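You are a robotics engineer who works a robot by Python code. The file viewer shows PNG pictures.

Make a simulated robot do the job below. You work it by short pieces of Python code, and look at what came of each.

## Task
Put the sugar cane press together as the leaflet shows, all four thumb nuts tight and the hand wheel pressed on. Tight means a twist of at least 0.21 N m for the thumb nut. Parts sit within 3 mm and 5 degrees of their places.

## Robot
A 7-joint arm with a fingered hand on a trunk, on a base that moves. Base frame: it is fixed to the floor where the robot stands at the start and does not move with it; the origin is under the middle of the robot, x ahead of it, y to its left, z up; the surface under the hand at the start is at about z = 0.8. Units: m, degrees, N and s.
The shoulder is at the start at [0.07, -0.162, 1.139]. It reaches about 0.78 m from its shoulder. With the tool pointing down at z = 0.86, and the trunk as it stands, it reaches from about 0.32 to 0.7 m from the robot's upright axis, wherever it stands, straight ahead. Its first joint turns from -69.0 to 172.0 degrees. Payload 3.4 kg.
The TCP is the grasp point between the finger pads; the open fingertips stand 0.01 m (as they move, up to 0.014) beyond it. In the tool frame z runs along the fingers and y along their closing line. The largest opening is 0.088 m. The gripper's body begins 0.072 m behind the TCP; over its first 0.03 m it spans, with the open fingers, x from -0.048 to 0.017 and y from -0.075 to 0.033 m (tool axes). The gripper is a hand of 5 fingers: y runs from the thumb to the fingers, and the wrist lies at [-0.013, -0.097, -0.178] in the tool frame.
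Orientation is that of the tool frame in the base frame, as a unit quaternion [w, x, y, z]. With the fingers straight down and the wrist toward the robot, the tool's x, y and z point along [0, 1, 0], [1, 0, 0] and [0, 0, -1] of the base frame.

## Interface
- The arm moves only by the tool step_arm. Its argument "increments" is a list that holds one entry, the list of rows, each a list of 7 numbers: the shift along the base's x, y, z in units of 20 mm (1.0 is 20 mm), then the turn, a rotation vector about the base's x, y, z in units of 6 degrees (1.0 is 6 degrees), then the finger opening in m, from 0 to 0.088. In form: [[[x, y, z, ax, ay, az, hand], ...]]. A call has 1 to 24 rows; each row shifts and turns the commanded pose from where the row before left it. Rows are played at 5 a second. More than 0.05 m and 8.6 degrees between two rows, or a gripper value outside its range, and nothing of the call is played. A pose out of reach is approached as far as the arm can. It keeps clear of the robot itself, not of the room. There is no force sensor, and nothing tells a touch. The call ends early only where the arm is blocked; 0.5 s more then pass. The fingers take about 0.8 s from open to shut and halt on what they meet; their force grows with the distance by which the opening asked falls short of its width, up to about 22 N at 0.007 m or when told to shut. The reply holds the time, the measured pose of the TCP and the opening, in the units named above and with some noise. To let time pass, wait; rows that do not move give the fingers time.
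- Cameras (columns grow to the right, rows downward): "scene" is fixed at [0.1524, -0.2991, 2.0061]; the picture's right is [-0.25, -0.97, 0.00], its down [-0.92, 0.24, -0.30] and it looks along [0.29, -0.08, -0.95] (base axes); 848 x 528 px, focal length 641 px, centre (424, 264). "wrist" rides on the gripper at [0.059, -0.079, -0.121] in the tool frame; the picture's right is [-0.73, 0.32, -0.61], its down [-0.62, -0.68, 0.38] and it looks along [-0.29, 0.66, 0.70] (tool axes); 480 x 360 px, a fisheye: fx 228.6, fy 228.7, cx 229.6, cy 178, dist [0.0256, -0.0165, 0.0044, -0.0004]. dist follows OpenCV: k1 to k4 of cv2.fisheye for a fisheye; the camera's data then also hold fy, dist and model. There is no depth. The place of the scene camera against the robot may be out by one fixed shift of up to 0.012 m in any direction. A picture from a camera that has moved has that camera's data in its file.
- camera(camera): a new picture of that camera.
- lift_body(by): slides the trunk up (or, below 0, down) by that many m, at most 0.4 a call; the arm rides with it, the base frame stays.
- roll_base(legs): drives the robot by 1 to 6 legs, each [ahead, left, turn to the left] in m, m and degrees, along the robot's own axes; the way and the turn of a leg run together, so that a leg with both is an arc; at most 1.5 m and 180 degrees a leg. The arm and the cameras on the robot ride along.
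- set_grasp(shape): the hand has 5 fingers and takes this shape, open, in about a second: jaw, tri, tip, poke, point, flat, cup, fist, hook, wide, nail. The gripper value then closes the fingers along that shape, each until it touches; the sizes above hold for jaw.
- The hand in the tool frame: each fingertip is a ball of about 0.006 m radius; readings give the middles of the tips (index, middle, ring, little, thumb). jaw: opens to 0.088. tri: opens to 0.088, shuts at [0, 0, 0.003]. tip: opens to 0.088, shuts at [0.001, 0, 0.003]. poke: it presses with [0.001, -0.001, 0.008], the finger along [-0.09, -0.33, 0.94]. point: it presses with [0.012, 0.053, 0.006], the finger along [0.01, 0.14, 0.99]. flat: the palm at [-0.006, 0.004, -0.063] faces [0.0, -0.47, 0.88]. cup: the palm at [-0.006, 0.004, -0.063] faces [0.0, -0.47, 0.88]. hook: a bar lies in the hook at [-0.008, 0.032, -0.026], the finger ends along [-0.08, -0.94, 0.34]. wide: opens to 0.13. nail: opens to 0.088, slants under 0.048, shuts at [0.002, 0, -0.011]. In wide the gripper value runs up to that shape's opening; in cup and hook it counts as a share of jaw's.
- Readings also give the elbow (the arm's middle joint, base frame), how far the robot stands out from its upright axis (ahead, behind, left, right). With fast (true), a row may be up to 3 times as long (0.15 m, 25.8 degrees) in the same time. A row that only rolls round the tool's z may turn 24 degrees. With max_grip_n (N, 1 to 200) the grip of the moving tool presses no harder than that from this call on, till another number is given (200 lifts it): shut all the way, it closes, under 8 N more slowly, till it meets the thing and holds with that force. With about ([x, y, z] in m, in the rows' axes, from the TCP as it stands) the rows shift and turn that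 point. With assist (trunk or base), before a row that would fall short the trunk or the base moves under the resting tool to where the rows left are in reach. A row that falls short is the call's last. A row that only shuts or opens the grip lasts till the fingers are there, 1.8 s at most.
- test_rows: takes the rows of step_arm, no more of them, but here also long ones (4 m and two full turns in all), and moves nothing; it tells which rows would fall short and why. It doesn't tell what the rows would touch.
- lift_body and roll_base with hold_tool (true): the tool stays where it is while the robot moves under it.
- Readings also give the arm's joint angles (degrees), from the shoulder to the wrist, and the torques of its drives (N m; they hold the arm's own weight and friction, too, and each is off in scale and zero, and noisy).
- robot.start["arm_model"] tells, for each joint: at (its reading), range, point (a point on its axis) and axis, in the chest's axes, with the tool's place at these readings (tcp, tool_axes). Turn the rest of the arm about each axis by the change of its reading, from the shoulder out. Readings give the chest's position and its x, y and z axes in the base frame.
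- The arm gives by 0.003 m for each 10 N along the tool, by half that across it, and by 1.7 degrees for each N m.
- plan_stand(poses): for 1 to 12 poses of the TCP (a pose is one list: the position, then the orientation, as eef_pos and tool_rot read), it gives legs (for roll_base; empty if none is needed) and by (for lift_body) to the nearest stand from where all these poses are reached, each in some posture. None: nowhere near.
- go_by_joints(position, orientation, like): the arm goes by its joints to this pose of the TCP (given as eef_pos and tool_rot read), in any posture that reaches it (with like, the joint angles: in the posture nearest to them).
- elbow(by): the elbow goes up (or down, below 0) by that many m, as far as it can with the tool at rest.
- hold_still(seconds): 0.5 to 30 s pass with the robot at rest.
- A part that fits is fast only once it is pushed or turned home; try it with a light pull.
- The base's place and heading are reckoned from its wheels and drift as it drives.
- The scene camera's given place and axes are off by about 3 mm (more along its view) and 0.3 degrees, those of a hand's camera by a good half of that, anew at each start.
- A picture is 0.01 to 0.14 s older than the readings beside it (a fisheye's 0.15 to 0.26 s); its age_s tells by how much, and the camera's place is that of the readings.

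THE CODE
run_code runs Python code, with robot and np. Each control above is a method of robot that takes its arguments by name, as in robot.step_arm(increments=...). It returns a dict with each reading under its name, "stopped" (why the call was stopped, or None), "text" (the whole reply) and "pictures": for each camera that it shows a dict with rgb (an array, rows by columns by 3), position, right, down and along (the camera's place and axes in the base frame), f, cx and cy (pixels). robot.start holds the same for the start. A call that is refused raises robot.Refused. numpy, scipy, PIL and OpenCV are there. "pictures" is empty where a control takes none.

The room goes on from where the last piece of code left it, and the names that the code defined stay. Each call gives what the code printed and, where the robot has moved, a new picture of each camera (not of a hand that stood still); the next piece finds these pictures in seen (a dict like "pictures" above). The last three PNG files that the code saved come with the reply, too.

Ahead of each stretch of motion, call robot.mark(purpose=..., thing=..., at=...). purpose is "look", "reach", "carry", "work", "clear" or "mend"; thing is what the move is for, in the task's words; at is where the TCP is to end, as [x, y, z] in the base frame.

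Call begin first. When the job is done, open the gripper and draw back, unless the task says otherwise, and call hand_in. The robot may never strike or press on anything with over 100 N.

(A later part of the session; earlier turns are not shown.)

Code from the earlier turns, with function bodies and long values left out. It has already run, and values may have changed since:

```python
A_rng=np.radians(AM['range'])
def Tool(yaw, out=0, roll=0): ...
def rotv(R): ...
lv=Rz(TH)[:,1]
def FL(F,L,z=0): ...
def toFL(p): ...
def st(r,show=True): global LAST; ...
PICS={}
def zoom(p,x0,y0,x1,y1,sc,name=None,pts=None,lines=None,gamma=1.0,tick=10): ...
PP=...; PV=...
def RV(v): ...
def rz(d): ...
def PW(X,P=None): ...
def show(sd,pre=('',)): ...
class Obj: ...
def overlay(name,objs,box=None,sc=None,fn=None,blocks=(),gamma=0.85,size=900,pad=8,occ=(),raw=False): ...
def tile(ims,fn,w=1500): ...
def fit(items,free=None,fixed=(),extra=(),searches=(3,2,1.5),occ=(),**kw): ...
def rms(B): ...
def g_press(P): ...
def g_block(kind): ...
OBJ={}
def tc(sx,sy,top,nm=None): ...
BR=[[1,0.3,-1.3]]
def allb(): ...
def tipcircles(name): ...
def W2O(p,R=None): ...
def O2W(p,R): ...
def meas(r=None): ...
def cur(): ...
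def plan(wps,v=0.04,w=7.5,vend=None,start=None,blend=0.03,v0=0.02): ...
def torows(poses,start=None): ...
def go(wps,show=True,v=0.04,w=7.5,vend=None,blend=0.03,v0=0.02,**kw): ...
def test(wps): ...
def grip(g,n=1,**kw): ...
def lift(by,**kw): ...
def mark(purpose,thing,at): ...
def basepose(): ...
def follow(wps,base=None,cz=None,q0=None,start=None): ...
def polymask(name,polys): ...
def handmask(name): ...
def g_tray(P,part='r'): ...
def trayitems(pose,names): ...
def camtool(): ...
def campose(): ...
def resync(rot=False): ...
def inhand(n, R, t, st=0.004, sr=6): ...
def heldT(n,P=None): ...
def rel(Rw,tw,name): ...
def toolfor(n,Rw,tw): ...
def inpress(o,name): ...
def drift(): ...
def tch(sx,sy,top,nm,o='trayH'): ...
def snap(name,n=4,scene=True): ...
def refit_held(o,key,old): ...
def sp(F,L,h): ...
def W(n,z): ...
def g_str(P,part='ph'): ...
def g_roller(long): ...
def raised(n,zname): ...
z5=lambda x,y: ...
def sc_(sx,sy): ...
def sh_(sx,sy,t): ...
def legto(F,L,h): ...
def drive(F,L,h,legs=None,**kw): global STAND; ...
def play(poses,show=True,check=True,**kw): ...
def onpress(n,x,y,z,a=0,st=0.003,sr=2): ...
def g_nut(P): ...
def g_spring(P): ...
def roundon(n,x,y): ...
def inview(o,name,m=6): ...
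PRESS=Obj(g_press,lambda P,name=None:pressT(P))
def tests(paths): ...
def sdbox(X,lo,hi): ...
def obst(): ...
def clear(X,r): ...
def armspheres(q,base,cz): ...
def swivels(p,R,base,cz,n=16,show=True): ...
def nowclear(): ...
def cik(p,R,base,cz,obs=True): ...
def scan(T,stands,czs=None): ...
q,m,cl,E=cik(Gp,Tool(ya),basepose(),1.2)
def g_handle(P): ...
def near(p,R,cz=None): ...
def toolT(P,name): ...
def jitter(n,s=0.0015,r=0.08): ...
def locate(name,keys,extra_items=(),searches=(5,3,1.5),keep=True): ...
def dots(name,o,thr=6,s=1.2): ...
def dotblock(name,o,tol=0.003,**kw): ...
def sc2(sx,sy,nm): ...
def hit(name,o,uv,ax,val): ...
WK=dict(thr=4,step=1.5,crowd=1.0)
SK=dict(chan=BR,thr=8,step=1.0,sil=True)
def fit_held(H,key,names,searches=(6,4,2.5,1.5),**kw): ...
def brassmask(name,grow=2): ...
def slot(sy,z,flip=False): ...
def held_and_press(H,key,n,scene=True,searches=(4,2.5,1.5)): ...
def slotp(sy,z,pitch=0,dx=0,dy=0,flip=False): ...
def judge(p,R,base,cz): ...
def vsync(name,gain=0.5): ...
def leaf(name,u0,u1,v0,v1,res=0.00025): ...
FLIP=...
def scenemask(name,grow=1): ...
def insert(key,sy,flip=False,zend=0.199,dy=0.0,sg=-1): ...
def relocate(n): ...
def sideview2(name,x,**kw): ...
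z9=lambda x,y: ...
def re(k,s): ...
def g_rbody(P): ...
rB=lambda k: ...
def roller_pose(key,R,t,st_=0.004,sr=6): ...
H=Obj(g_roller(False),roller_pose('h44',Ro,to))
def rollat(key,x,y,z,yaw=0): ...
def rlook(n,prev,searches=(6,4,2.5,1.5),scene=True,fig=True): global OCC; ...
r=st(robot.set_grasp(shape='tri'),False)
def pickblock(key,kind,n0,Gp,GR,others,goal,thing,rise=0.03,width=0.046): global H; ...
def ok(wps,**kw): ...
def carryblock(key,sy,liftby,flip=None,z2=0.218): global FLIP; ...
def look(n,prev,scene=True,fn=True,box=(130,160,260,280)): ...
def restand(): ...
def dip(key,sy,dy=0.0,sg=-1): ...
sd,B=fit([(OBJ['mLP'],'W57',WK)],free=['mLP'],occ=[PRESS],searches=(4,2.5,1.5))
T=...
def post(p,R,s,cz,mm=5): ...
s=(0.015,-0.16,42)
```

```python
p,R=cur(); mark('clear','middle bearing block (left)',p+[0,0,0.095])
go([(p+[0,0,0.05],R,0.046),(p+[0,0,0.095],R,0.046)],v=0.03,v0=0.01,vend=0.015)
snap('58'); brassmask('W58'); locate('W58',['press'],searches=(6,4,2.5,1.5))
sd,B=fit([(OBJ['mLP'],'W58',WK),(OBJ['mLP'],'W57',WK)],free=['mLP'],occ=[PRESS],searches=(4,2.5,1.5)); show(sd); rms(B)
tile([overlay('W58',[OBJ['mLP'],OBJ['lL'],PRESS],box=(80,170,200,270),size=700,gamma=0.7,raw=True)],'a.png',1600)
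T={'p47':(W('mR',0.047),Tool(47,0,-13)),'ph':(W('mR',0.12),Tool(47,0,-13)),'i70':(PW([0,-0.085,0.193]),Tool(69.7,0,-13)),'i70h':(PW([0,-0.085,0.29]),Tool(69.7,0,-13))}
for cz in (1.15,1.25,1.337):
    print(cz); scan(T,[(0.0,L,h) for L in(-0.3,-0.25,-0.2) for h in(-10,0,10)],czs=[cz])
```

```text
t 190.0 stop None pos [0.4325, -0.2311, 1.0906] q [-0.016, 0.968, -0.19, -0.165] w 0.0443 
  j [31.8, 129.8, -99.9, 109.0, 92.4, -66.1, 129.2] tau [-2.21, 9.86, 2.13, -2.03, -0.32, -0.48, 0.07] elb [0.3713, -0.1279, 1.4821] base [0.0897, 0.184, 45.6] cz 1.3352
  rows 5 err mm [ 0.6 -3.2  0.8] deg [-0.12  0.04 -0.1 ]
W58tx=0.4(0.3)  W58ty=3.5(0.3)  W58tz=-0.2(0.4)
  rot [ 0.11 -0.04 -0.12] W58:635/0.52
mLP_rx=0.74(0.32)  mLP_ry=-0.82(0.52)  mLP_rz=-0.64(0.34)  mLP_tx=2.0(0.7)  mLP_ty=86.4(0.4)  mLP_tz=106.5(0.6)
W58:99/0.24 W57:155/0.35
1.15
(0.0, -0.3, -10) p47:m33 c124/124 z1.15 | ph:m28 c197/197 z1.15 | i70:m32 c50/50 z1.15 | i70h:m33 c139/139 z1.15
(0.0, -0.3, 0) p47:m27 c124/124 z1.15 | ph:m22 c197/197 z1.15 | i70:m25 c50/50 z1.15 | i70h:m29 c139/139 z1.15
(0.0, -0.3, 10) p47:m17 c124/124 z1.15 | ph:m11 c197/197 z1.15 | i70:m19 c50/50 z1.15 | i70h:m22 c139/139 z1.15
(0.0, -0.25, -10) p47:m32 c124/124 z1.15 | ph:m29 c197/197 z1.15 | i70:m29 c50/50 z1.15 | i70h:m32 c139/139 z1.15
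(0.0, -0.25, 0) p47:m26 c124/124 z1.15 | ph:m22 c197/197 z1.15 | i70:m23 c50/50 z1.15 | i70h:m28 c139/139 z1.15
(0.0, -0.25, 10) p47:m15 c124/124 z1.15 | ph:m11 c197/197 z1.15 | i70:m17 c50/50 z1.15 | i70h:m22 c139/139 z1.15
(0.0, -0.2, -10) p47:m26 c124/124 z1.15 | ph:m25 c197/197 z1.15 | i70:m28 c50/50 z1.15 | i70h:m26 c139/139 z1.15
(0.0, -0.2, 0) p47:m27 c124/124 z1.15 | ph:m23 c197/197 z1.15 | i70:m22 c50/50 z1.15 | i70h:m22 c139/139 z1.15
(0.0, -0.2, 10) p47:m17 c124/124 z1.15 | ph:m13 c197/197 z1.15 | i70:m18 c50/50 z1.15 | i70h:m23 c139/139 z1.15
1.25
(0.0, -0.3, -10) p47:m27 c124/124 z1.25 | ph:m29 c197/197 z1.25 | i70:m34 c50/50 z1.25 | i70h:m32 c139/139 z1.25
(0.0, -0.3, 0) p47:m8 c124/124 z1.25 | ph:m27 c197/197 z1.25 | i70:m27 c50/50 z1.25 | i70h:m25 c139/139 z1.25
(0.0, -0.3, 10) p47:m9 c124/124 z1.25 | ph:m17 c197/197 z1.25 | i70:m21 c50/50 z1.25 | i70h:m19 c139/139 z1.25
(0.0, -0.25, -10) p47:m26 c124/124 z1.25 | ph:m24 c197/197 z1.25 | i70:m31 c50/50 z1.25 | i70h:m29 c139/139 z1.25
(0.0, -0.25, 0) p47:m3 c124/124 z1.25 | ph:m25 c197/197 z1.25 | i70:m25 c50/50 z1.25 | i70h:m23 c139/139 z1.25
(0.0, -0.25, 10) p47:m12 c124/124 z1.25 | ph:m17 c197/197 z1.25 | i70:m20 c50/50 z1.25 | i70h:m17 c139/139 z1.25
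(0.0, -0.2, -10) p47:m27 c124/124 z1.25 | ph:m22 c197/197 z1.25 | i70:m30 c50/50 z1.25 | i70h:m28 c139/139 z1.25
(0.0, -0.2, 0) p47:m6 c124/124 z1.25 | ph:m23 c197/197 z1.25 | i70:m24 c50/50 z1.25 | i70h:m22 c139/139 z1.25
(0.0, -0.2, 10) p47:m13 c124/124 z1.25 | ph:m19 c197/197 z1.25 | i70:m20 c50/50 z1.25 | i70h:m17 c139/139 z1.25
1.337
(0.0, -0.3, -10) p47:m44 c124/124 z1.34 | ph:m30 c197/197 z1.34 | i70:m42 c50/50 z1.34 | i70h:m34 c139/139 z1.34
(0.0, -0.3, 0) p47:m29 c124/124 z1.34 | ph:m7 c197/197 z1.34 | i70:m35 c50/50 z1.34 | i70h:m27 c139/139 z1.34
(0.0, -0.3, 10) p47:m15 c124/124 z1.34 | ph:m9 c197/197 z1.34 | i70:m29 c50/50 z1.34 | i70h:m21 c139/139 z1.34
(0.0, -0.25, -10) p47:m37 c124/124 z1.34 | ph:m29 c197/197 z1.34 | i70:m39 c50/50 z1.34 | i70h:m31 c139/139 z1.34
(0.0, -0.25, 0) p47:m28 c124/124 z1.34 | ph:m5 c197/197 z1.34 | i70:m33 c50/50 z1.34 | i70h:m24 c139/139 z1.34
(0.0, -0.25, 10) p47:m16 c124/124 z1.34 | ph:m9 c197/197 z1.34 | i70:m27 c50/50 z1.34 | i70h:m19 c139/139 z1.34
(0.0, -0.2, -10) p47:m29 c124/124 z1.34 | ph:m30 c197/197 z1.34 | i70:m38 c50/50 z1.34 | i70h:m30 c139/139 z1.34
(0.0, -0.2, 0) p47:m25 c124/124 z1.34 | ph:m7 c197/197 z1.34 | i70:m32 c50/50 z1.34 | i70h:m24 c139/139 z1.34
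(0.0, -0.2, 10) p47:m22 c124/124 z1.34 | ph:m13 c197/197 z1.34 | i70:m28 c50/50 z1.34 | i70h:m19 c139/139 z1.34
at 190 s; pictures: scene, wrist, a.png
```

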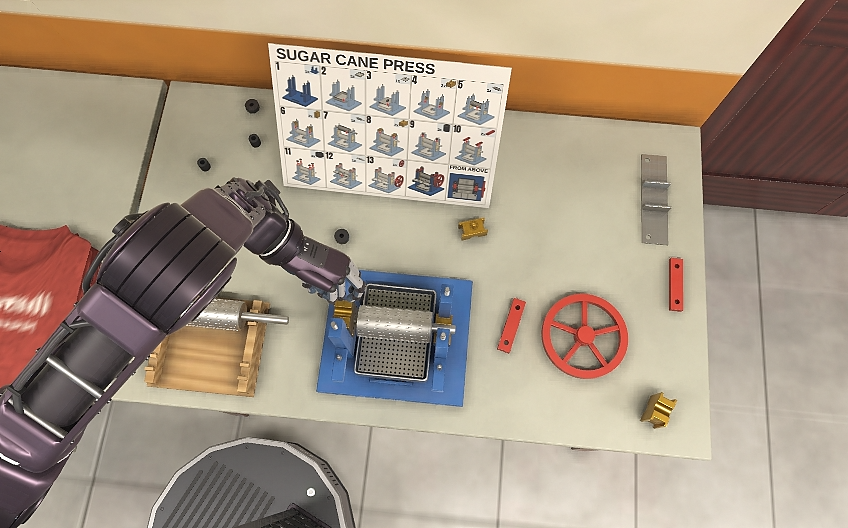

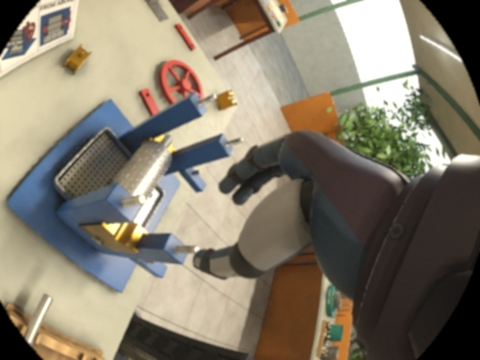

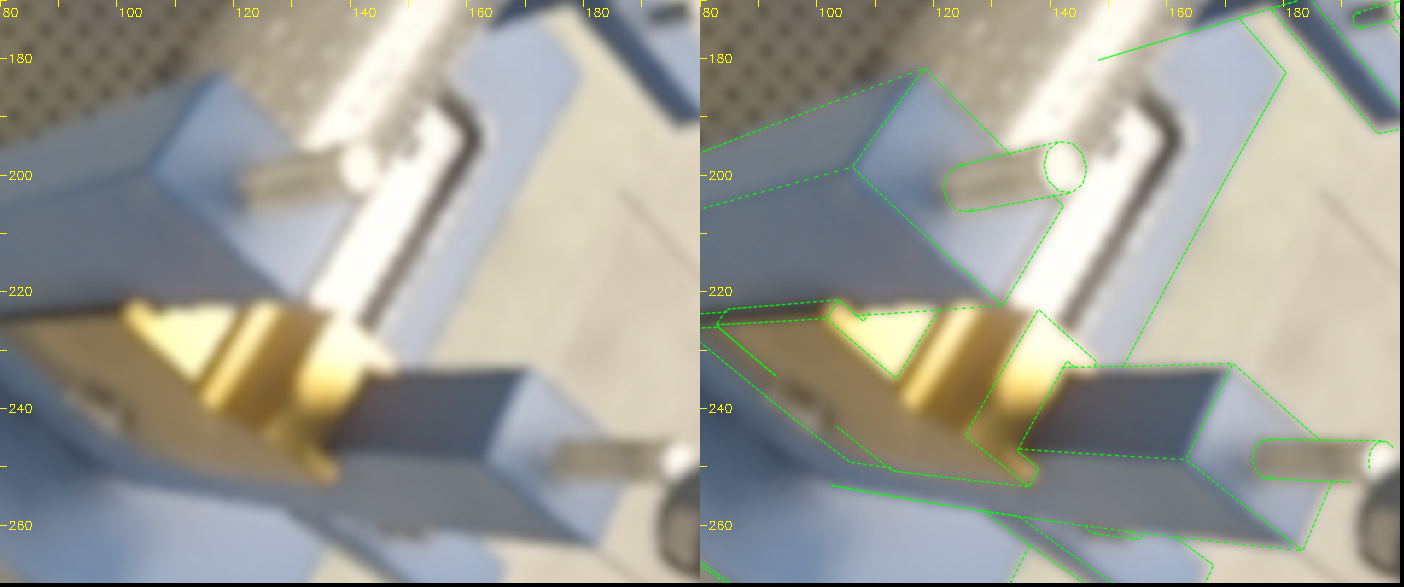

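```python
OBJ['mLP']=Obj(g_block('m'),onpress('mLP',0,0.085,0.102,st=0.0005,sr=0.7)); PP['mLP_tz']=(0.102,0.01)
scenemask('S58')
sd,B=fit([(OBJ['mLP'],'W58',WK),(OBJ['mLP'],'W57',WK),(OBJ['mLP'],'S58',dict(chan=BR,thr=8,step=0.7,sil=True))],free=['mLP'],occ=[PRESS],searches=(4,2.5,1.5)); show(sd); rms(B)
print({k:round(PV[k]*1e3,1) for k in PV if k.startswith('b_') or k.startswith('lL_t') or k.startswith('r1P_t') or k.startswith('m_')})
tile([overlay('W57',[OBJ['mLP'],PRESS],box=(100,200,220,270),size=750,gamma=1.0,raw=True),overlay('S58',[OBJ['mLP'],PRESS],box=(320,295,370,335),size=700,raw=True)],'a.png',1600)
```

```text
mLP_rx=0.22(0.28)  mLP_ry=0.15(0.33)  mLP_rz=-0.72(0.27)  mLP_tx=0.4(0.3)  mLP_ty=85.4(0.3)  mLP_tz=105.4(0.4)
W58:96/0.32 W57:151/0.38 S58:11/0.82
{'m_px': np.float64(119.8), 'm_py': np.float64(134.9), 'm_t0': np.float64(11.3), 'm_yc': np.float64(84.9), 'm_hy': np.float64(9.5), 'm_x1': np.float64(20.9), 'm_x2': np.float64(51.7), 'm_zt': np.float64(208.7), 'm_zs': np.float64(78.3), 'm_xs': np.float64(36.1), 'm_zst': np.float64(235.8), 'm_xb': np.float64(107.9), 'm_zb': np.float64(115.7), 'm_xp': np.float64(70.5), 'm_zp': np.float64(132.5), 'm_xr': np.float64(90.0), 'm_yr': np.float64(39.8), 'm_zr': np.float64(17.9), 'm_xo': 0.0, 'm_yo': 0.0, 'm_rs': np.float64(3.4), 'm_hb': np.float64(16.4), 'm_rp': np.float64(2.4), 'b_l': np.float64(25.6), 'b_t': np.float64(14.5), 'b_li': np.float64(19.7), 'b_ti': np.float64(10.5), 'b_r': np.float64(8.7), 'b_hl': np.float64(23.4), 'b_hm': np.float64(55.6), 'b_ht': np.float64(23.7), 'b_hp': np.float64(13.2), 'b_rp': np.float64(3.8), 'lL_tx': 0.0, 'lL_ty': 85.0, 'lL_tz': 78.0, 'r1P_tx': np.float64(-0.5), 'r1P_ty': np.float64(-0.5), 'r1P_tz': np.float64(102.0)}
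at 190 s; pictures: a.png
```

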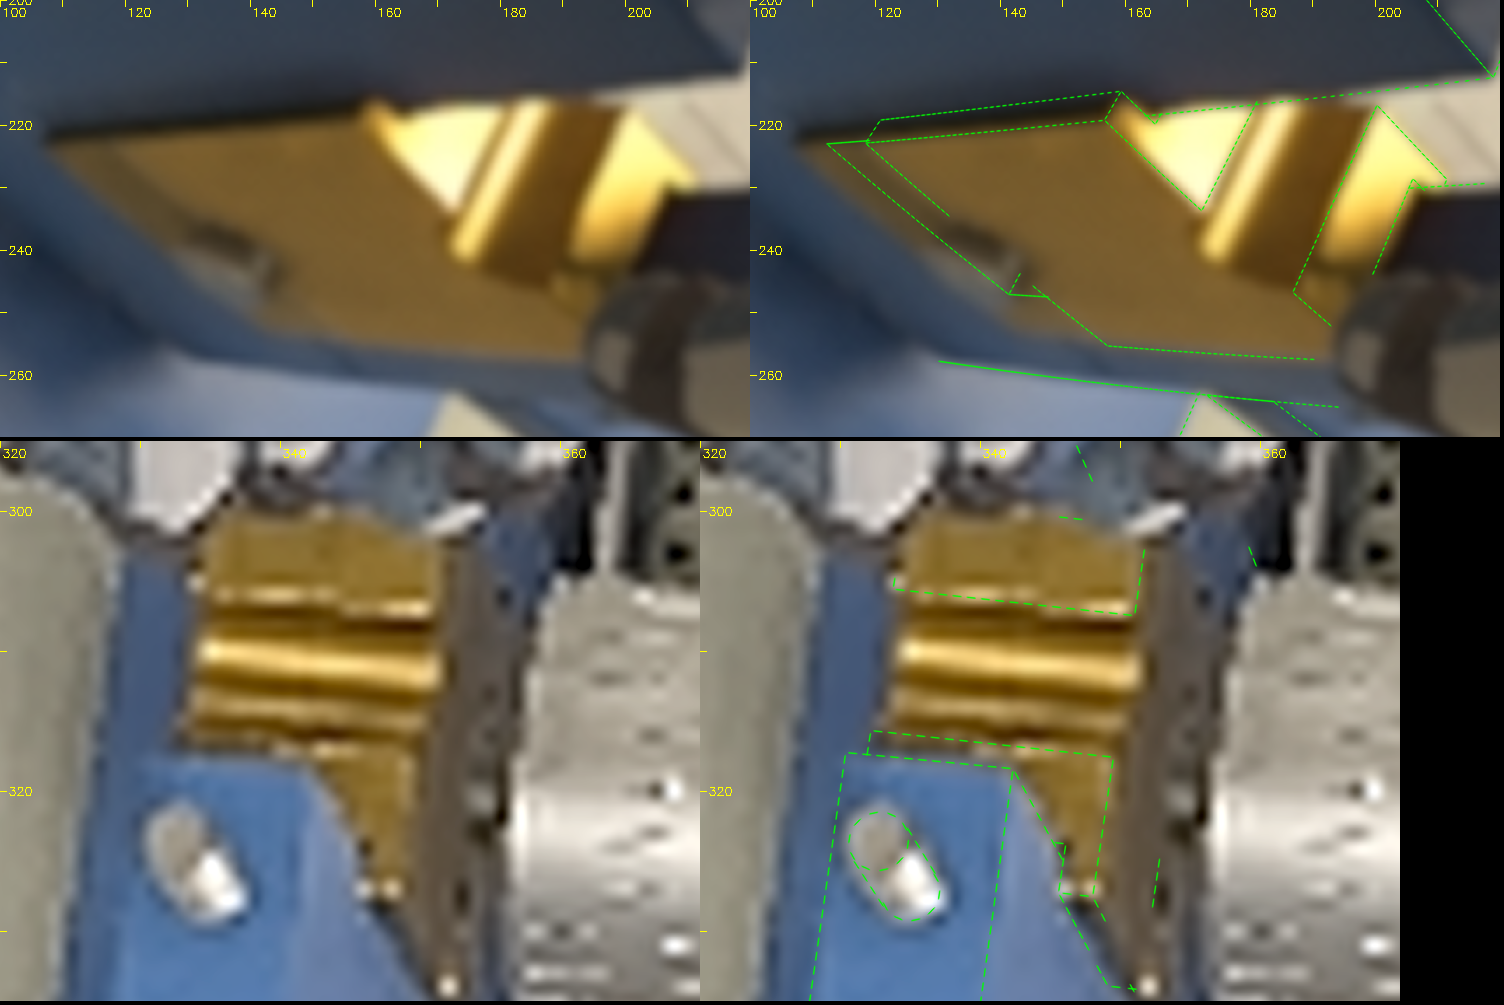

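```python
Gp=W('mR',0.0); Gp[2]=PV['tab']+0.045; GR=Tool(47,0,-13)
mark('reach','middle bearing block (right)',Gp)
print(legto(0.0,-0.23,-10))
# arc check: base path must stay at F<=0.03
b=basepose(); lg=legto(0.0,-0.23,-10)
for s in np.linspace(0,1,6):
    th=lg[2]*s; k=np.sinc(th/360); d=rz(b[2]+th/2)[:2,:2]@np.array(lg[:2])*s*k; print(toFL(np.r_[np.array(b[:2])+d,0]).round(3))
```

```text
[-0.2908308417779979, -0.34164449791250145, -55.56167627407535]
[0.018 0.201 0.   ]
[0.049 0.117 0.   ]
[0.062 0.028 0.   ]
[ 0.058 -0.061  0.   ]
[ 0.037 -0.149  0.   ]
[ 0.   -0.23  0.  ]
at 190 s; pictures: none, as the robot has not moved
```

```python
def legs_via(pts):
    b=list(basepose()); out=[]; Fm=-1
    for F,L,h in pts:
        tgt=FL(F,L)[:2]; d=rz(-b[2])[:2,:2]@(tgt-np.array(b[:2])); th=h-b[2]; k=np.sinc(th/360); v=rz(-th/2)[:2,:2]@d/k; out.append([float(v[0]),float(v[1]),float(th)])
        for s in np.linspace(0,1,9): Fm=max(Fm,toFL(np.r_[np.array(b[:2])+rz(b[2]+th*s/2)[:2,:2]@v*s*np.sinc(th*s/360),0])[0])
        b=[*tgt,h]
    print('legs',np.round(out,3).tolist(),'max F',round(Fm,3)); return out,Fm
lg,Fm=legs_via([(-0.003,-0.015,18),(0.0,-0.23,-10)]); assert Fm<0.026
drive(0,0,0,legs=lg)
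snap('59'); print(cur(),toFL(cur()[0]))
```

```text
legs [[-0.185, -0.117, -27.562], [-0.086, -0.199, -28.0]] max F 0.023
t 193.6 stop None pos [-0.2305, -0.7265, 1.0911] q [-0.092, 0.765, -0.622, -0.139] w 0.0444 
  j [31.8, 129.8, -100.1, 109.0, 92.4, -66.0, 129.2] tau [-3.12, 10.56, 2.57, -1.98, -0.39, -0.47, 0.05] elb [-0.1781, -0.6166, 1.4819] base [-0.0725, -0.2142, -10.5] cz 1.3348
resync mm [-5.5  1.7  1.2] deg [0.02 0.05 0.01]
base F,L [ 0.003 -0.229  0.   ] -10.5
(array([-0.2328, -0.7277,  1.091 ]), array([[ 0.188 , -0.9775, -0.0961],
       [-0.9265, -0.209 ,  0.313 ],
       [-0.326 ,  0.0302, -0.9449]])) [ 0.0328 -0.7633  1.091 ]
at 194 s; pictures: scene, wrist
```

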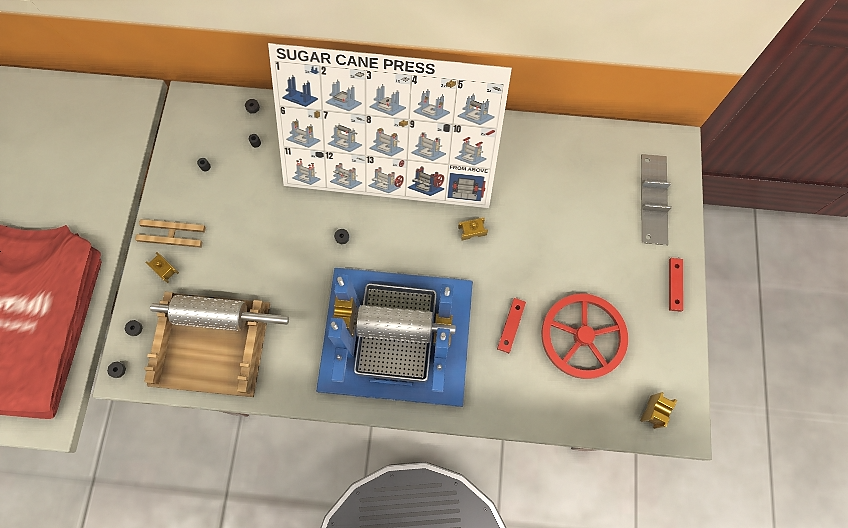

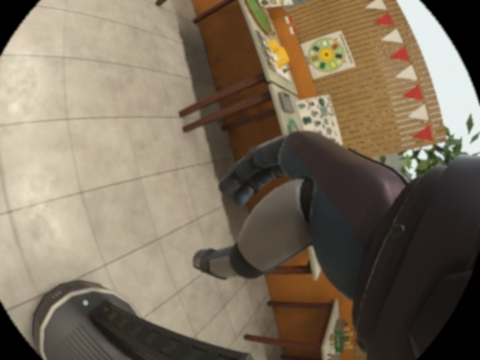

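```python
sd,B=fit([(OBJ['mR'],'S59',SK)],free=['mR_'],searches=(2,1.5)); show(sd); rms(B)
Gp=W('mR',0.0); Gp[2]=PV['tab']+0.045; yw=PV['mR_a']+90; GR=Tool(yw,0,-13)
p,R=cur(); A=Gp+[0,0,0.075]
def turnpath(p,y0,r0,A,y1,r1,n=4,g=0.046,zs=None,out0=0,out1=0):
    wps=[]
    for i in range(1,n+1):
        s=i/n; q=p+(A-p)*s
        if zs: q[2]=p[2]+(A[2]-p[2])*zs[i-1]
        wps.append((q,Tool(y0+(y1-y0)*s,out0+(out1-out0)*s,r0+(r1-r0)*s),g))
    return wps
wps=turnpath(p,-168,-18,A,yw,-13,zs=[0.15,0.35,0.65,1])
print(ok(wps,w=8.3)); follow(wps)
```

```text
mR_a=-43.26(0.49)  mR_x=140.3(0.2)  mR_y=-730.6(0.2)
S59:81/0.16
(True, 'every row is in reach')
[ 28 128 -96 132  45 -59 134] err 0.0 0.0 margin 12 j 4 elb [-0.163 -0.628  1.481]
[  33  121 -104  135    0  -51  121] err 0.0 0.0 margin 9 j 4 elb [-0.167 -0.644  1.447]
[  43  111 -109  117  -45  -19  118] err 0.0 0.0 margin 27 j 4 elb [-0.156 -0.666  1.393]
[  53   89 -109   81   -4   32   40] err 0.0 0.0 margin 38 j 3 elb [-0.074 -0.692  1.309]
at 194 s; pictures: scene, wrist
```

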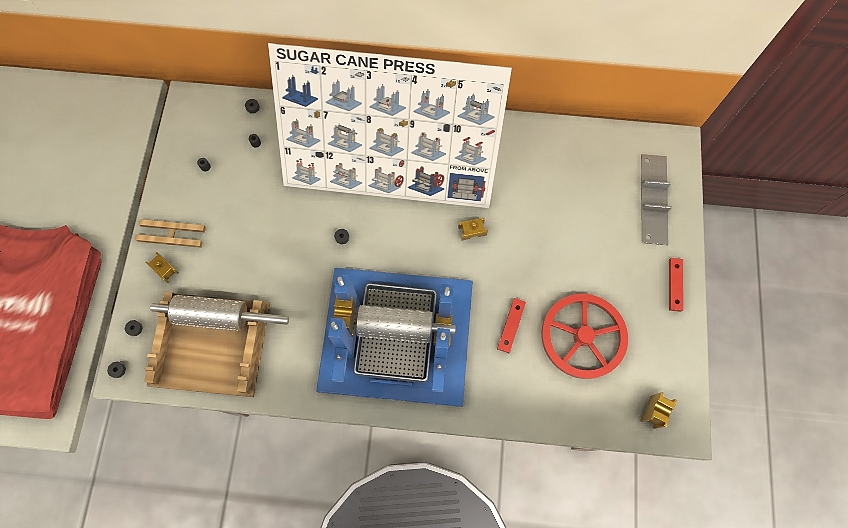

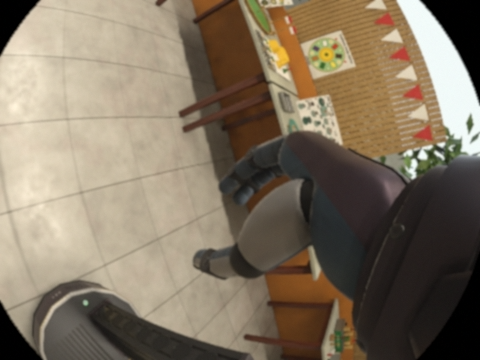

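```python
go(wps,w=8.3)
snap('60'); brassmask('W60')
OCC=[OBJ['trayP'],OBJ['r1P'],OBJ['mLP'],OBJ['lL'],OBJ['lR']]
B=locate('W60',['press','tA'],[(OBJ['mR'],'W60',WK)],searches=(10,6,3,1.5))
tile([overlay('W60',[PRESS,OBJ['mR'],OBJ['tA']],box=(0,0,480,360),size=1100,blocks=B),overlay('W60',[OBJ['mR']],size=400,pad=20)],'a.png',1600)
```

```text
t 200.4 stop None pos [0.1439, -0.7296, 0.9206] q [0.105, 0.367, 0.923, -0.04] w 0.0444 
  j [90.4, 87.9, -147.8, 80.9, -0.4, 32.2, 37.9] tau [4.0, 0.76, 3.74, -0.6, 0.07, 0.18, 0.06] elb [-0.0677, -0.6924, 1.3095] base [-0.0725, -0.2143, -10.5] cz 1.3343
  rows 27 err mm [-0.2 -0.8 -1.1] deg [ 0.2  -0.06 -0.12]
W60tx=-0.0(1.5)  W60ty=0.0(1.5)  W60tz=-0.6(0.5)  st8a=0.31(0.09)  st8x=-4.1(1.6)  st8y=-1.4(1.5)
  rot [-0.08 -0.01 -0.09] W60:288/0.38 W60:34/0.81 W60:188/0.63
at 200 s; pictures: scene, wrist, a.png
```

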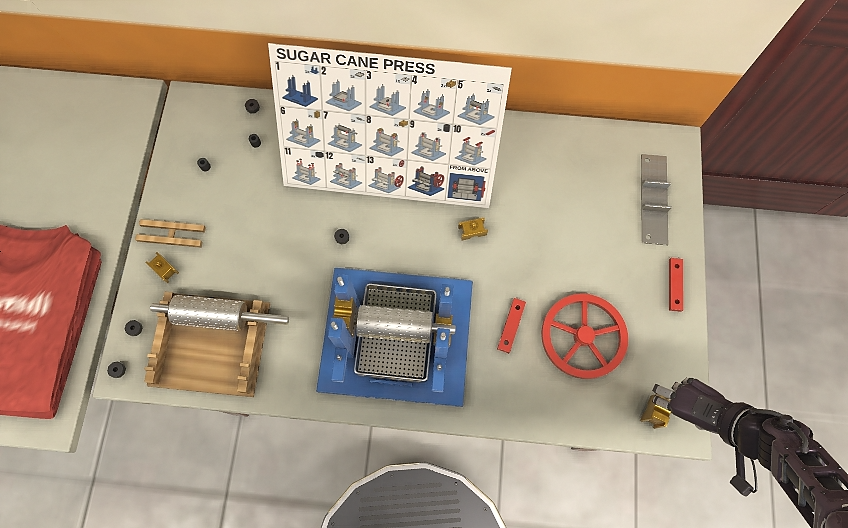

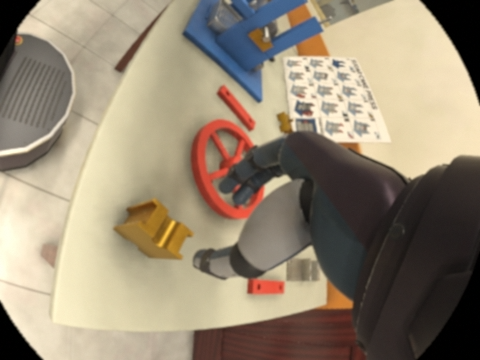

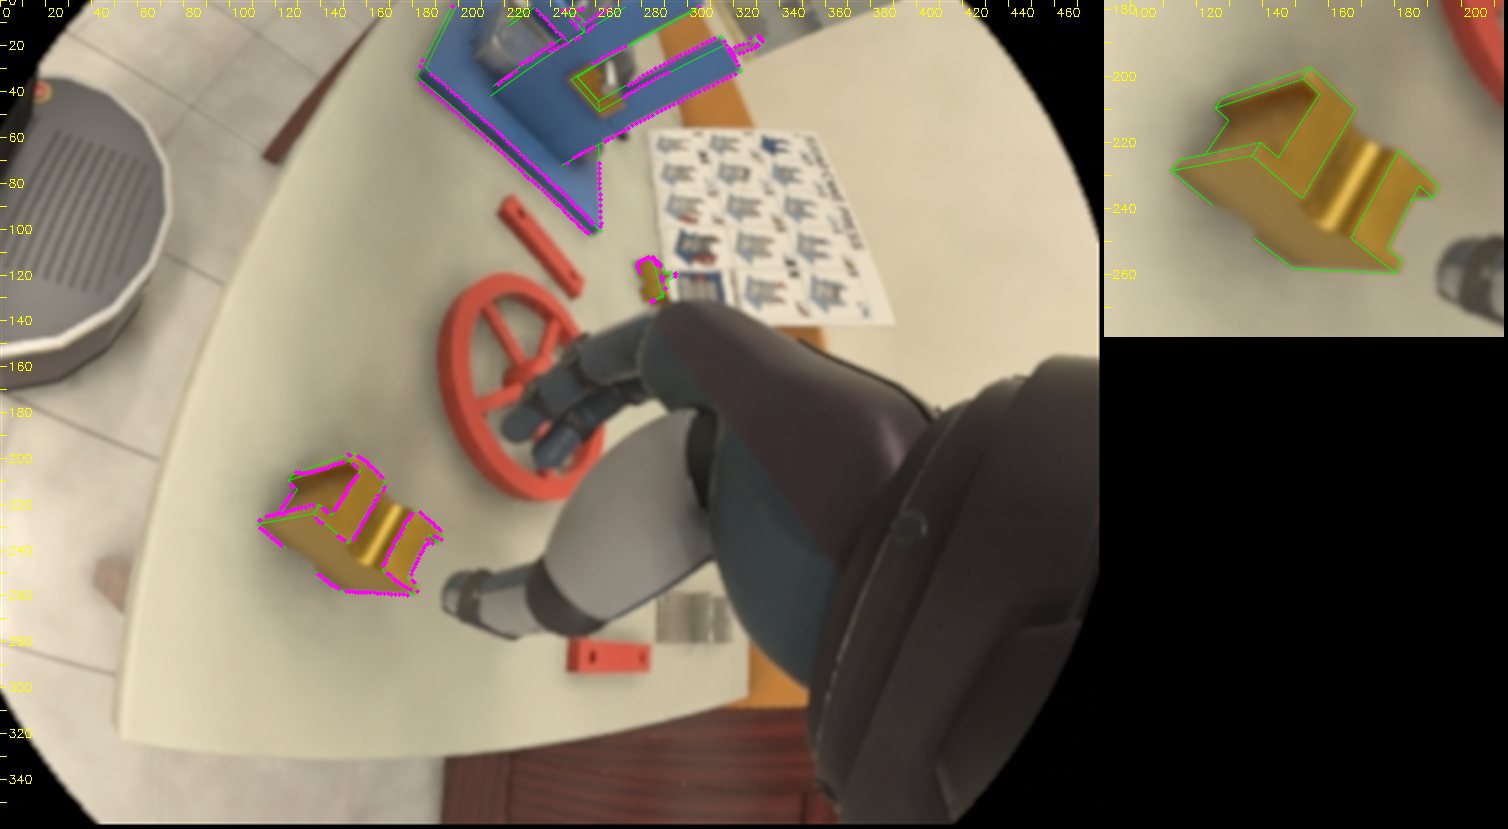

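```python
sd,B=fit([(OBJ['mR'],'W60',WK),(OBJ['mR'],'S59',SK),(PRESS,'W60',dict(thr=3))],free=['mR_','st8','W60t','W60r'],occ=[PRESS]+OCC,searches=(2,1.5)); show(sd); rms(B)
Gp=W('mR',0.0); Gp[2]=PV['tab']+0.045; yw=PV['mR_a']+90; GR=Tool(yw,0,-13)
s1=PW([0,-0.085,0.29]); s2=PW([0,-0.085,0.193]); SR=Tool(69.7,0,-13)
tests([[(Gp,GR)],[(Gp,GR),(Gp+[0,0,0.06],GR),(s1*0.6+Gp*0.4+[0,0,0.1],SR),(s1,SR),(s2,SR)]])
print(LAST['text'])
```

```text
W60rx=-0.07(0.07)  W60ry=-0.05(0.07)  W60rz=-0.06(0.07)  W60tx=-0.0(1.5)  W60ty=0.0(1.5)  W60tz=-0.6(0.5)  mR_a=-42.89(0.31)  mR_x=140.3(0.2)  mR_y=-730.5(0.2)  st8a=0.27(0.10)  st8x=-3.8(1.7)  st8y=-1.0(1.5)
W60:187/0.59 S59:81/0.15 W60:289/0.38
4 every row is in reach
18 every row is in reach
time_s: 200.4
eef_pos: [0.1439, -0.7296, 0.9206]
tool_rot: [0.105, 0.367, 0.923, -0.04]
gripper_width: 0.0444
shape: tri
fingertips: [[0.0071, 0.0281, 0.0025], [-0.0071, 0.0292, 0.003], [-0.0212, -0.0065, -0.0466], [-0.0314, -0.0074, -0.0527], [-0.0003, -0.0296, 0.0028]]
joint angles: [90.4, 87.9, -147.8, 80.9, -0.4, 32.2, 37.9]
joint torques: [4.0, 0.76, 3.74, -0.6, 0.07, 0.18, 0.06]
elbow: [-0.0677, -0.6924, 1.3095]
joints allow a turn about the tool's z of: [30.0, -220.0]
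trunk travel left (down, up): [-0.821, 0.119]
robot x, y, heading: [-0.0725, -0.2143, -10.5]
stands out: [0.352, 0.261, 0.261, 0.585]
chest position: [-0.0774, -0.2149, 1.3343]
chest axes: [[0.9832, -0.1827, -0.0003], [0.1827, 0.9832, 0.0027], [-0.0002, -0.0027, 1.0]]
at 200 s; pictures: scene, wrist
```

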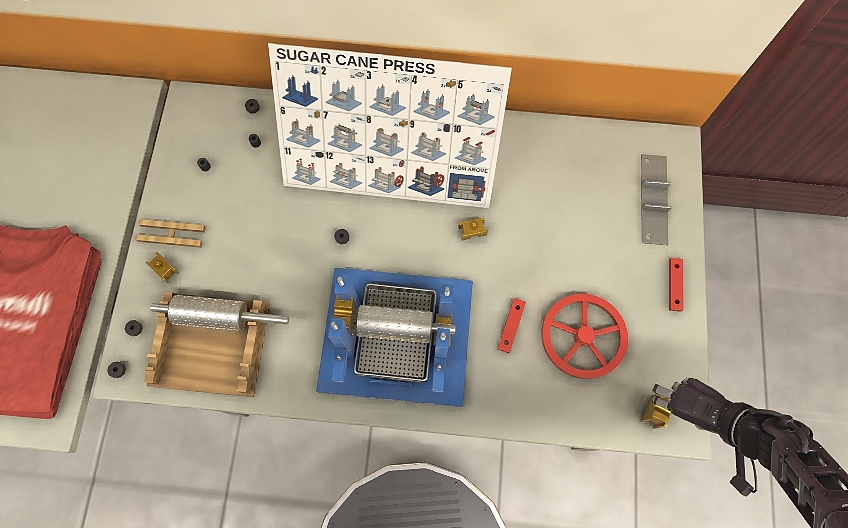

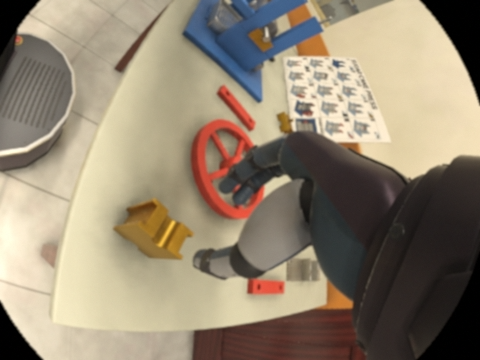

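```python
im=pickblock('mR','m',61,Gp,GR,['press'],PW([0,-0.085,0.193]),'middle bearing block (right)',rise=0.04)
```

```text
t 202.5 stop None pos [0.1416, -0.7312, 0.8473] q [0.105, 0.369, 0.923, -0.04] w 0.0444 
  j [52.8, 74.1, -126.2, 64.4, 27.1, 38.4, 16.7] tau [4.34, 7.99, 2.51, -1.71, 0.15, 0.47, -0.01] elb [-0.0148, -0.6844, 1.2572] base [-0.0725, -0.2143, -10.5] cz 1.3349
  rows 5 err mm [-0.1 -0.7  0.6] deg [ 0.22 -0.07 -0.4 ]
clear 127
W61tx=1.1(0.4)  W61ty=1.0(0.2)  W61tz=-1.6(0.5)
  rot [-0.1  -0.03  0.01] W61:234/0.48 W61:156/0.44
tool-goal [ 1.3 -0.5 -1.1]
[ 0.0111 -0.0007  0.0425]
vsync mm [ 1.3 -0.5 -1.1] deg [ 0.25 -0.16 -0.28]
t 204.2 stop None pos [0.1406, -0.7317, 0.8446] q [0.105, 0.364, 0.925, -0.039] w 0.0222 
  j [52.6, 73.7, -126.2, 63.8, 26.9, 38.9, 16.7] tau [5.55, 7.86, 2.16, -1.42, 0.1, 0.52, 0.04] elb [-0.016, -0.6831, 1.2554] base [-0.0725, -0.2143, -10.5] cz 1.3349
  rows 1 err mm [-1.8 -1.  -1.5] deg [0.15 0.02 0.36]
[[0.0074, 0.0185, 0.0028], [-0.0079, 0.018, 0.003], [-0.0202, -0.0059, -0.0498], [-0.0302, -0.0057, -0.0553], [0.0001, -0.0166, 0.0021]]
t 205.5 stop None pos [0.139, -0.7299, 0.8865] q [0.105, 0.364, 0.925, -0.04] w 0.0217 
  j [59.0, 82.7, -123.2, 74.7, 11.8, 33.8, 26.7] tau [5.32, 6.98, 4.35, -1.56, 0.43, 0.72, -0.05] elb [-0.0459, -0.6907, 1.29] base [-0.0725, -0.2143, -10.5] cz 1.3367
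  rows 4 err mm [-3.4  0.8  0.4] deg [0.05 0.06 0.35]
[[0.0074, 0.0185, 0.0028], [-0.0079, 0.018, 0.003], [-0.0213, -0.0048, -0.0535], [-0.0307, -0.0048, -0.0591], [0.0008, -0.0184, 0.0023]]
h62_rx=-0.03(0.43)  h62_ry=-0.36(0.34)  h62_rz=-2.01(0.43)  h62_tx=-0.4(0.3)  h62_ty=-0.2(0.3)  h62_tz=1.2(0.6)
W62:162/0.18
at 205 s; pictures: scene, wrist, a.png
```

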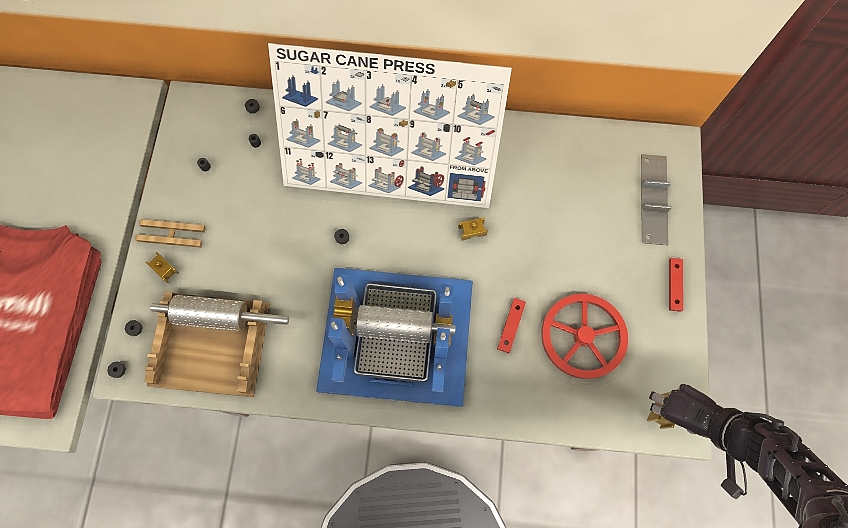

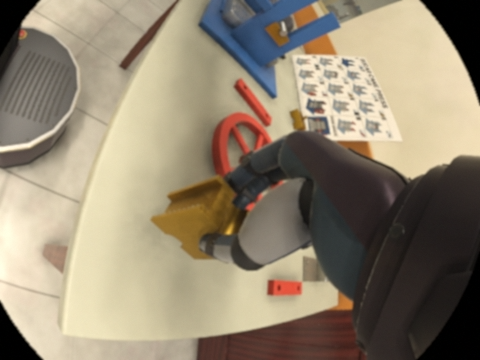

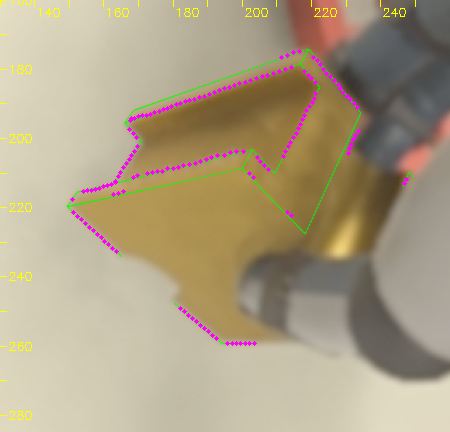

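```python
def carryblock2(key,sy,toolleft,sg,z2=0.218,liftby=0,rfs=(0.7,0.5,0.3,0.15,0.9),back=0.12):
    global FLIP
    p1,R1=toolfor(key,*slotp(sy,0.247))
    FLIP=bool((R1[:,1]@lv>0)!=toolleft)
    p1,R1=toolfor(key,*slotp(sy,0.247,4*sg,dx=-0.001*sg,flip=FLIP)); p2,R2=toolfor(key,*slotp(sy,z2,4*sg,dx=-0.001*sg,flip=FLIP))
    if liftby: lift(liftby)
    p,R=cur(); D=np.linalg.norm((p1-p)[:2])
    for rf in rfs:
        frac=1-back/D; mid=p+(p1-p)*frac; mid[2]=p1[2]+0.004; Rm=RV(rotv(R1@R.T)*rf)@R; wps=[(mid,Rm),(p1+[0,0,0.004],R1),(p2,R2)]
        good,t=ok(wps,v=0.035,vend=0.005,blend=0.012); print(rf,t)
        if good: go(wps,v=0.035,vend=0.005,blend=0.012); print(nowclear()); return
    raise RuntimeError('no way')
carryblock2('h62',-1,True,1)
B=look('63','62')
```

```text
0.7 every row is in reach
t 210.1 stop None pos [0.3718, -0.3924, 1.0627] q [0.075, 0.162, 0.984, -0.009] w 0.021 
  j [85.0, 50.6, -104.3, 106.4, -85.0, 36.8, 144.5] tau [14.15, 1.02, 8.03, 0.62, 0.17, -0.93, 0.01] elb [0.1379, -0.6423, 1.3193] base [-0.0725, -0.2143, -10.5] cz 1.3449
  rows 17 err mm [-2.  -1.7  0.6] deg [-0.09 -0.04  0.13]
116
W63tx=1.4(0.3)  W63ty=0.5(0.3)  W63tz=-0.2(0.4)
  rot [0.11 0.01 0.03] W63:532/0.34
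W63tx=1.5(0.3)  W63ty=0.6(0.3)  W63tz=-0.3(0.4)  h63_rx=-0.70(0.32)  h63_ry=-1.30(0.27)  h63_rz=1.63(0.36)  h63_tx=2.1(0.2)  h63_ty=-0.1(0.3)  h63_tz=-1.4(0.4)
W63:206/0.54 W63:508/0.35 S63:12/0.12
IN PRESS [  0.5 -85.7 215.9] [-0.8  2.6  1.7]
at 210 s; pictures: scene, wrist, a.png
```

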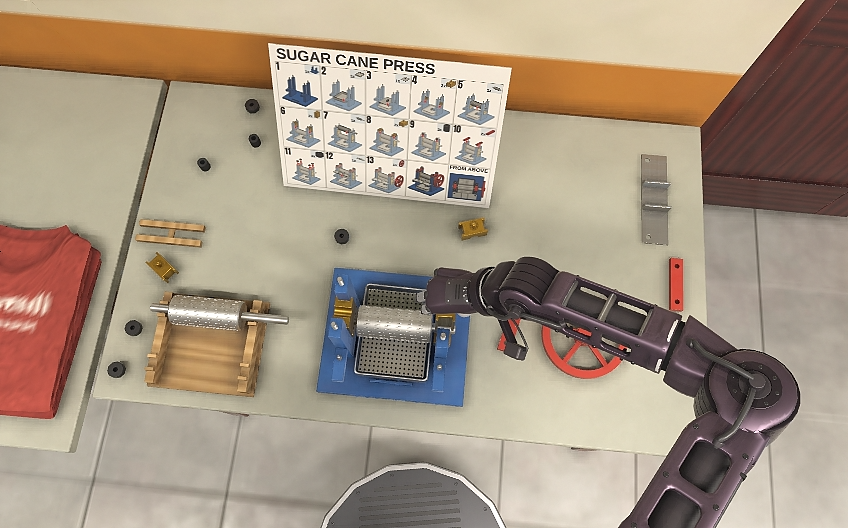

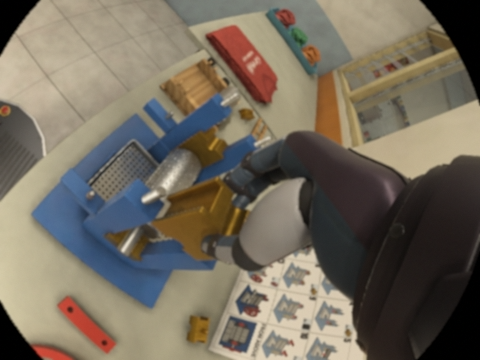

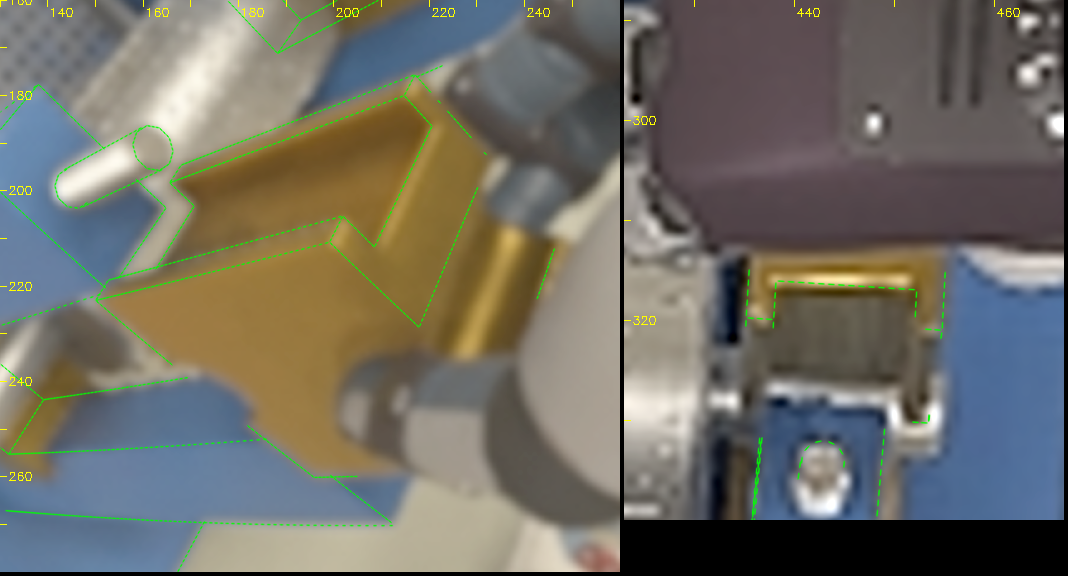

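```python
vsync('W63',0.7)
dip('h63',-1,dy=0.0002,sg=1); print(LAST['fingertips'])
B=look('64','63')
```

```text
vsync mm [-0.7 -0.4 -0.6] deg [-0.13 -0.03  0.08]
t 211.2 stop None pos [0.3724, -0.3927, 1.0546] q [0.05, 0.177, 0.983, 0.0] w 0.0203 
  j [83.4, 49.9, -103.7, 103.7, -81.3, 37.3, 143.0] tau [12.25, 0.22, 7.37, 0.59, 0.39, -0.64, -0.02] elb [0.1355, -0.6356, 1.3158] base [-0.0725, -0.2143, -10.5] cz 1.345
  rows 3 err mm [-1.2 -1.8  1.6] deg [0.02 0.16 0.17]
[[0.0074, 0.0185, 0.0028], [-0.0065, 0.0182, 0.0045], [-0.0206, -0.0033, -0.0549], [-0.0307, -0.0048, -0.0591], [0.0001, -0.0192, 0.0016]]
W64tx=0.1(0.3)  W64ty=2.2(0.3)  W64tz=-0.4(0.4)
  rot [0.05 0.01 0.  ] W64:513/0.35
W64tx=0.3(0.3)  W64ty=2.3(0.3)  W64tz=-0.5(0.4)  h64_rx=-0.39(0.27)  h64_ry=2.00(0.29)  h64_rz=0.03(0.33)  h64_tx=-1.9(0.3)  h64_ty=-0.3(0.2)  h64_tz=-0.0(0.3)
W64:213/0.61 W64:472/0.36 S64:43/0.23
IN PRESS [ -4.  -85.4 208.5] [-0.5  7.7  0.2]
at 211 s; pictures: scene, wrist, a.png
```

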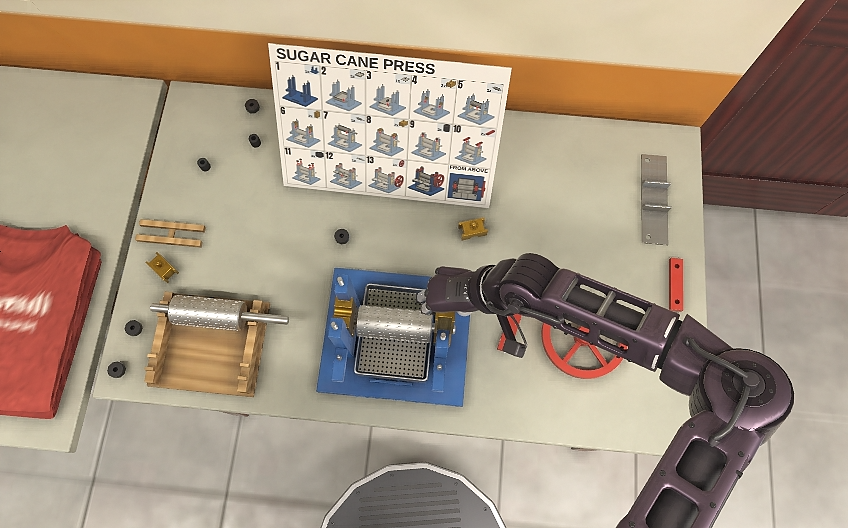

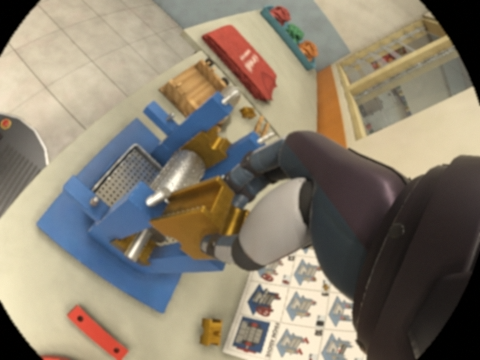

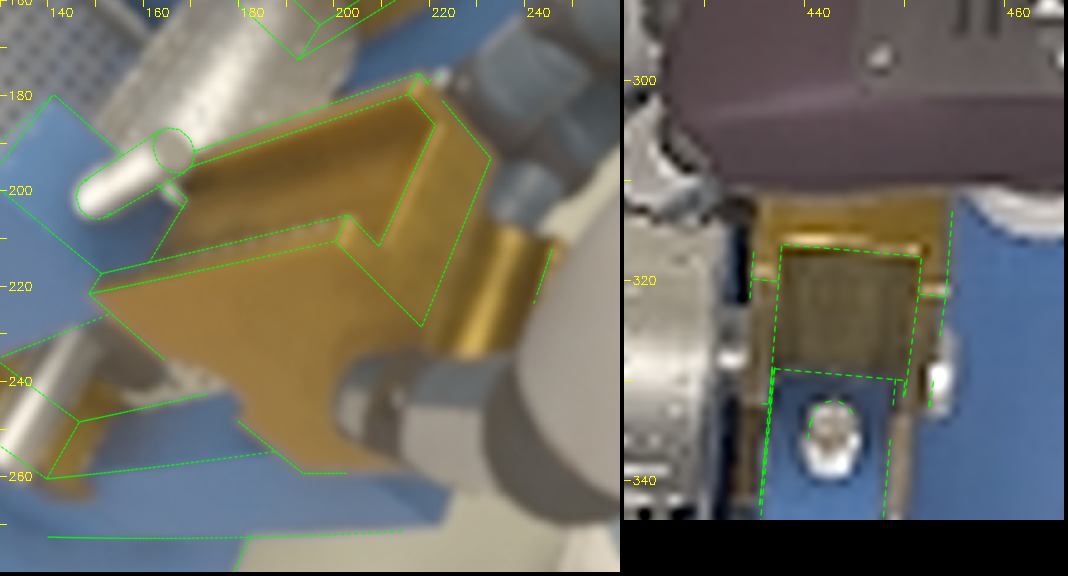

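```python
for k in('h62','h63','h64'): R_,t_=heldT(k); print(k,(t_*1e3).round(1),np.degrees(rotv(R_@heldT('h62')[0].T)).round(1))
H63=Obj(g_block('m'),lambda P,name:(lambda Rt,tt,Ro,to:(Rt@Ro,Rt@to+tt))(*toolT(P,name),*heldT('h63',P)))
print(inpress(H63,'W64'))
bx=(140,165,250,270)
tile([zoom(PICS['W64'],*bx,6.5,gamma=0.7),overlay('W64',[H,PRESS],box=bx,sc=6.5,gamma=0.7),zoom(PICS['S64'],425,305,465,345,14),overlay('W64',[H63,PRESS],box=bx,sc=6.5,gamma=0.7)],'a.png',1500)
```

```text
h62 [11.2 -0.2 41.3] [0. 0. 0.]
h63 [ 9.4 -0.3 43.1] [ 0.4 -1.3 -1.8]
h64 [11.3 -0.6 42.7] [ 0.7  0.7 -1.8]
(array([ -2.1, -85.1, 208.3]), array([-0.1,  5.7,  0.2]))
at 211 s; pictures: a.png
```

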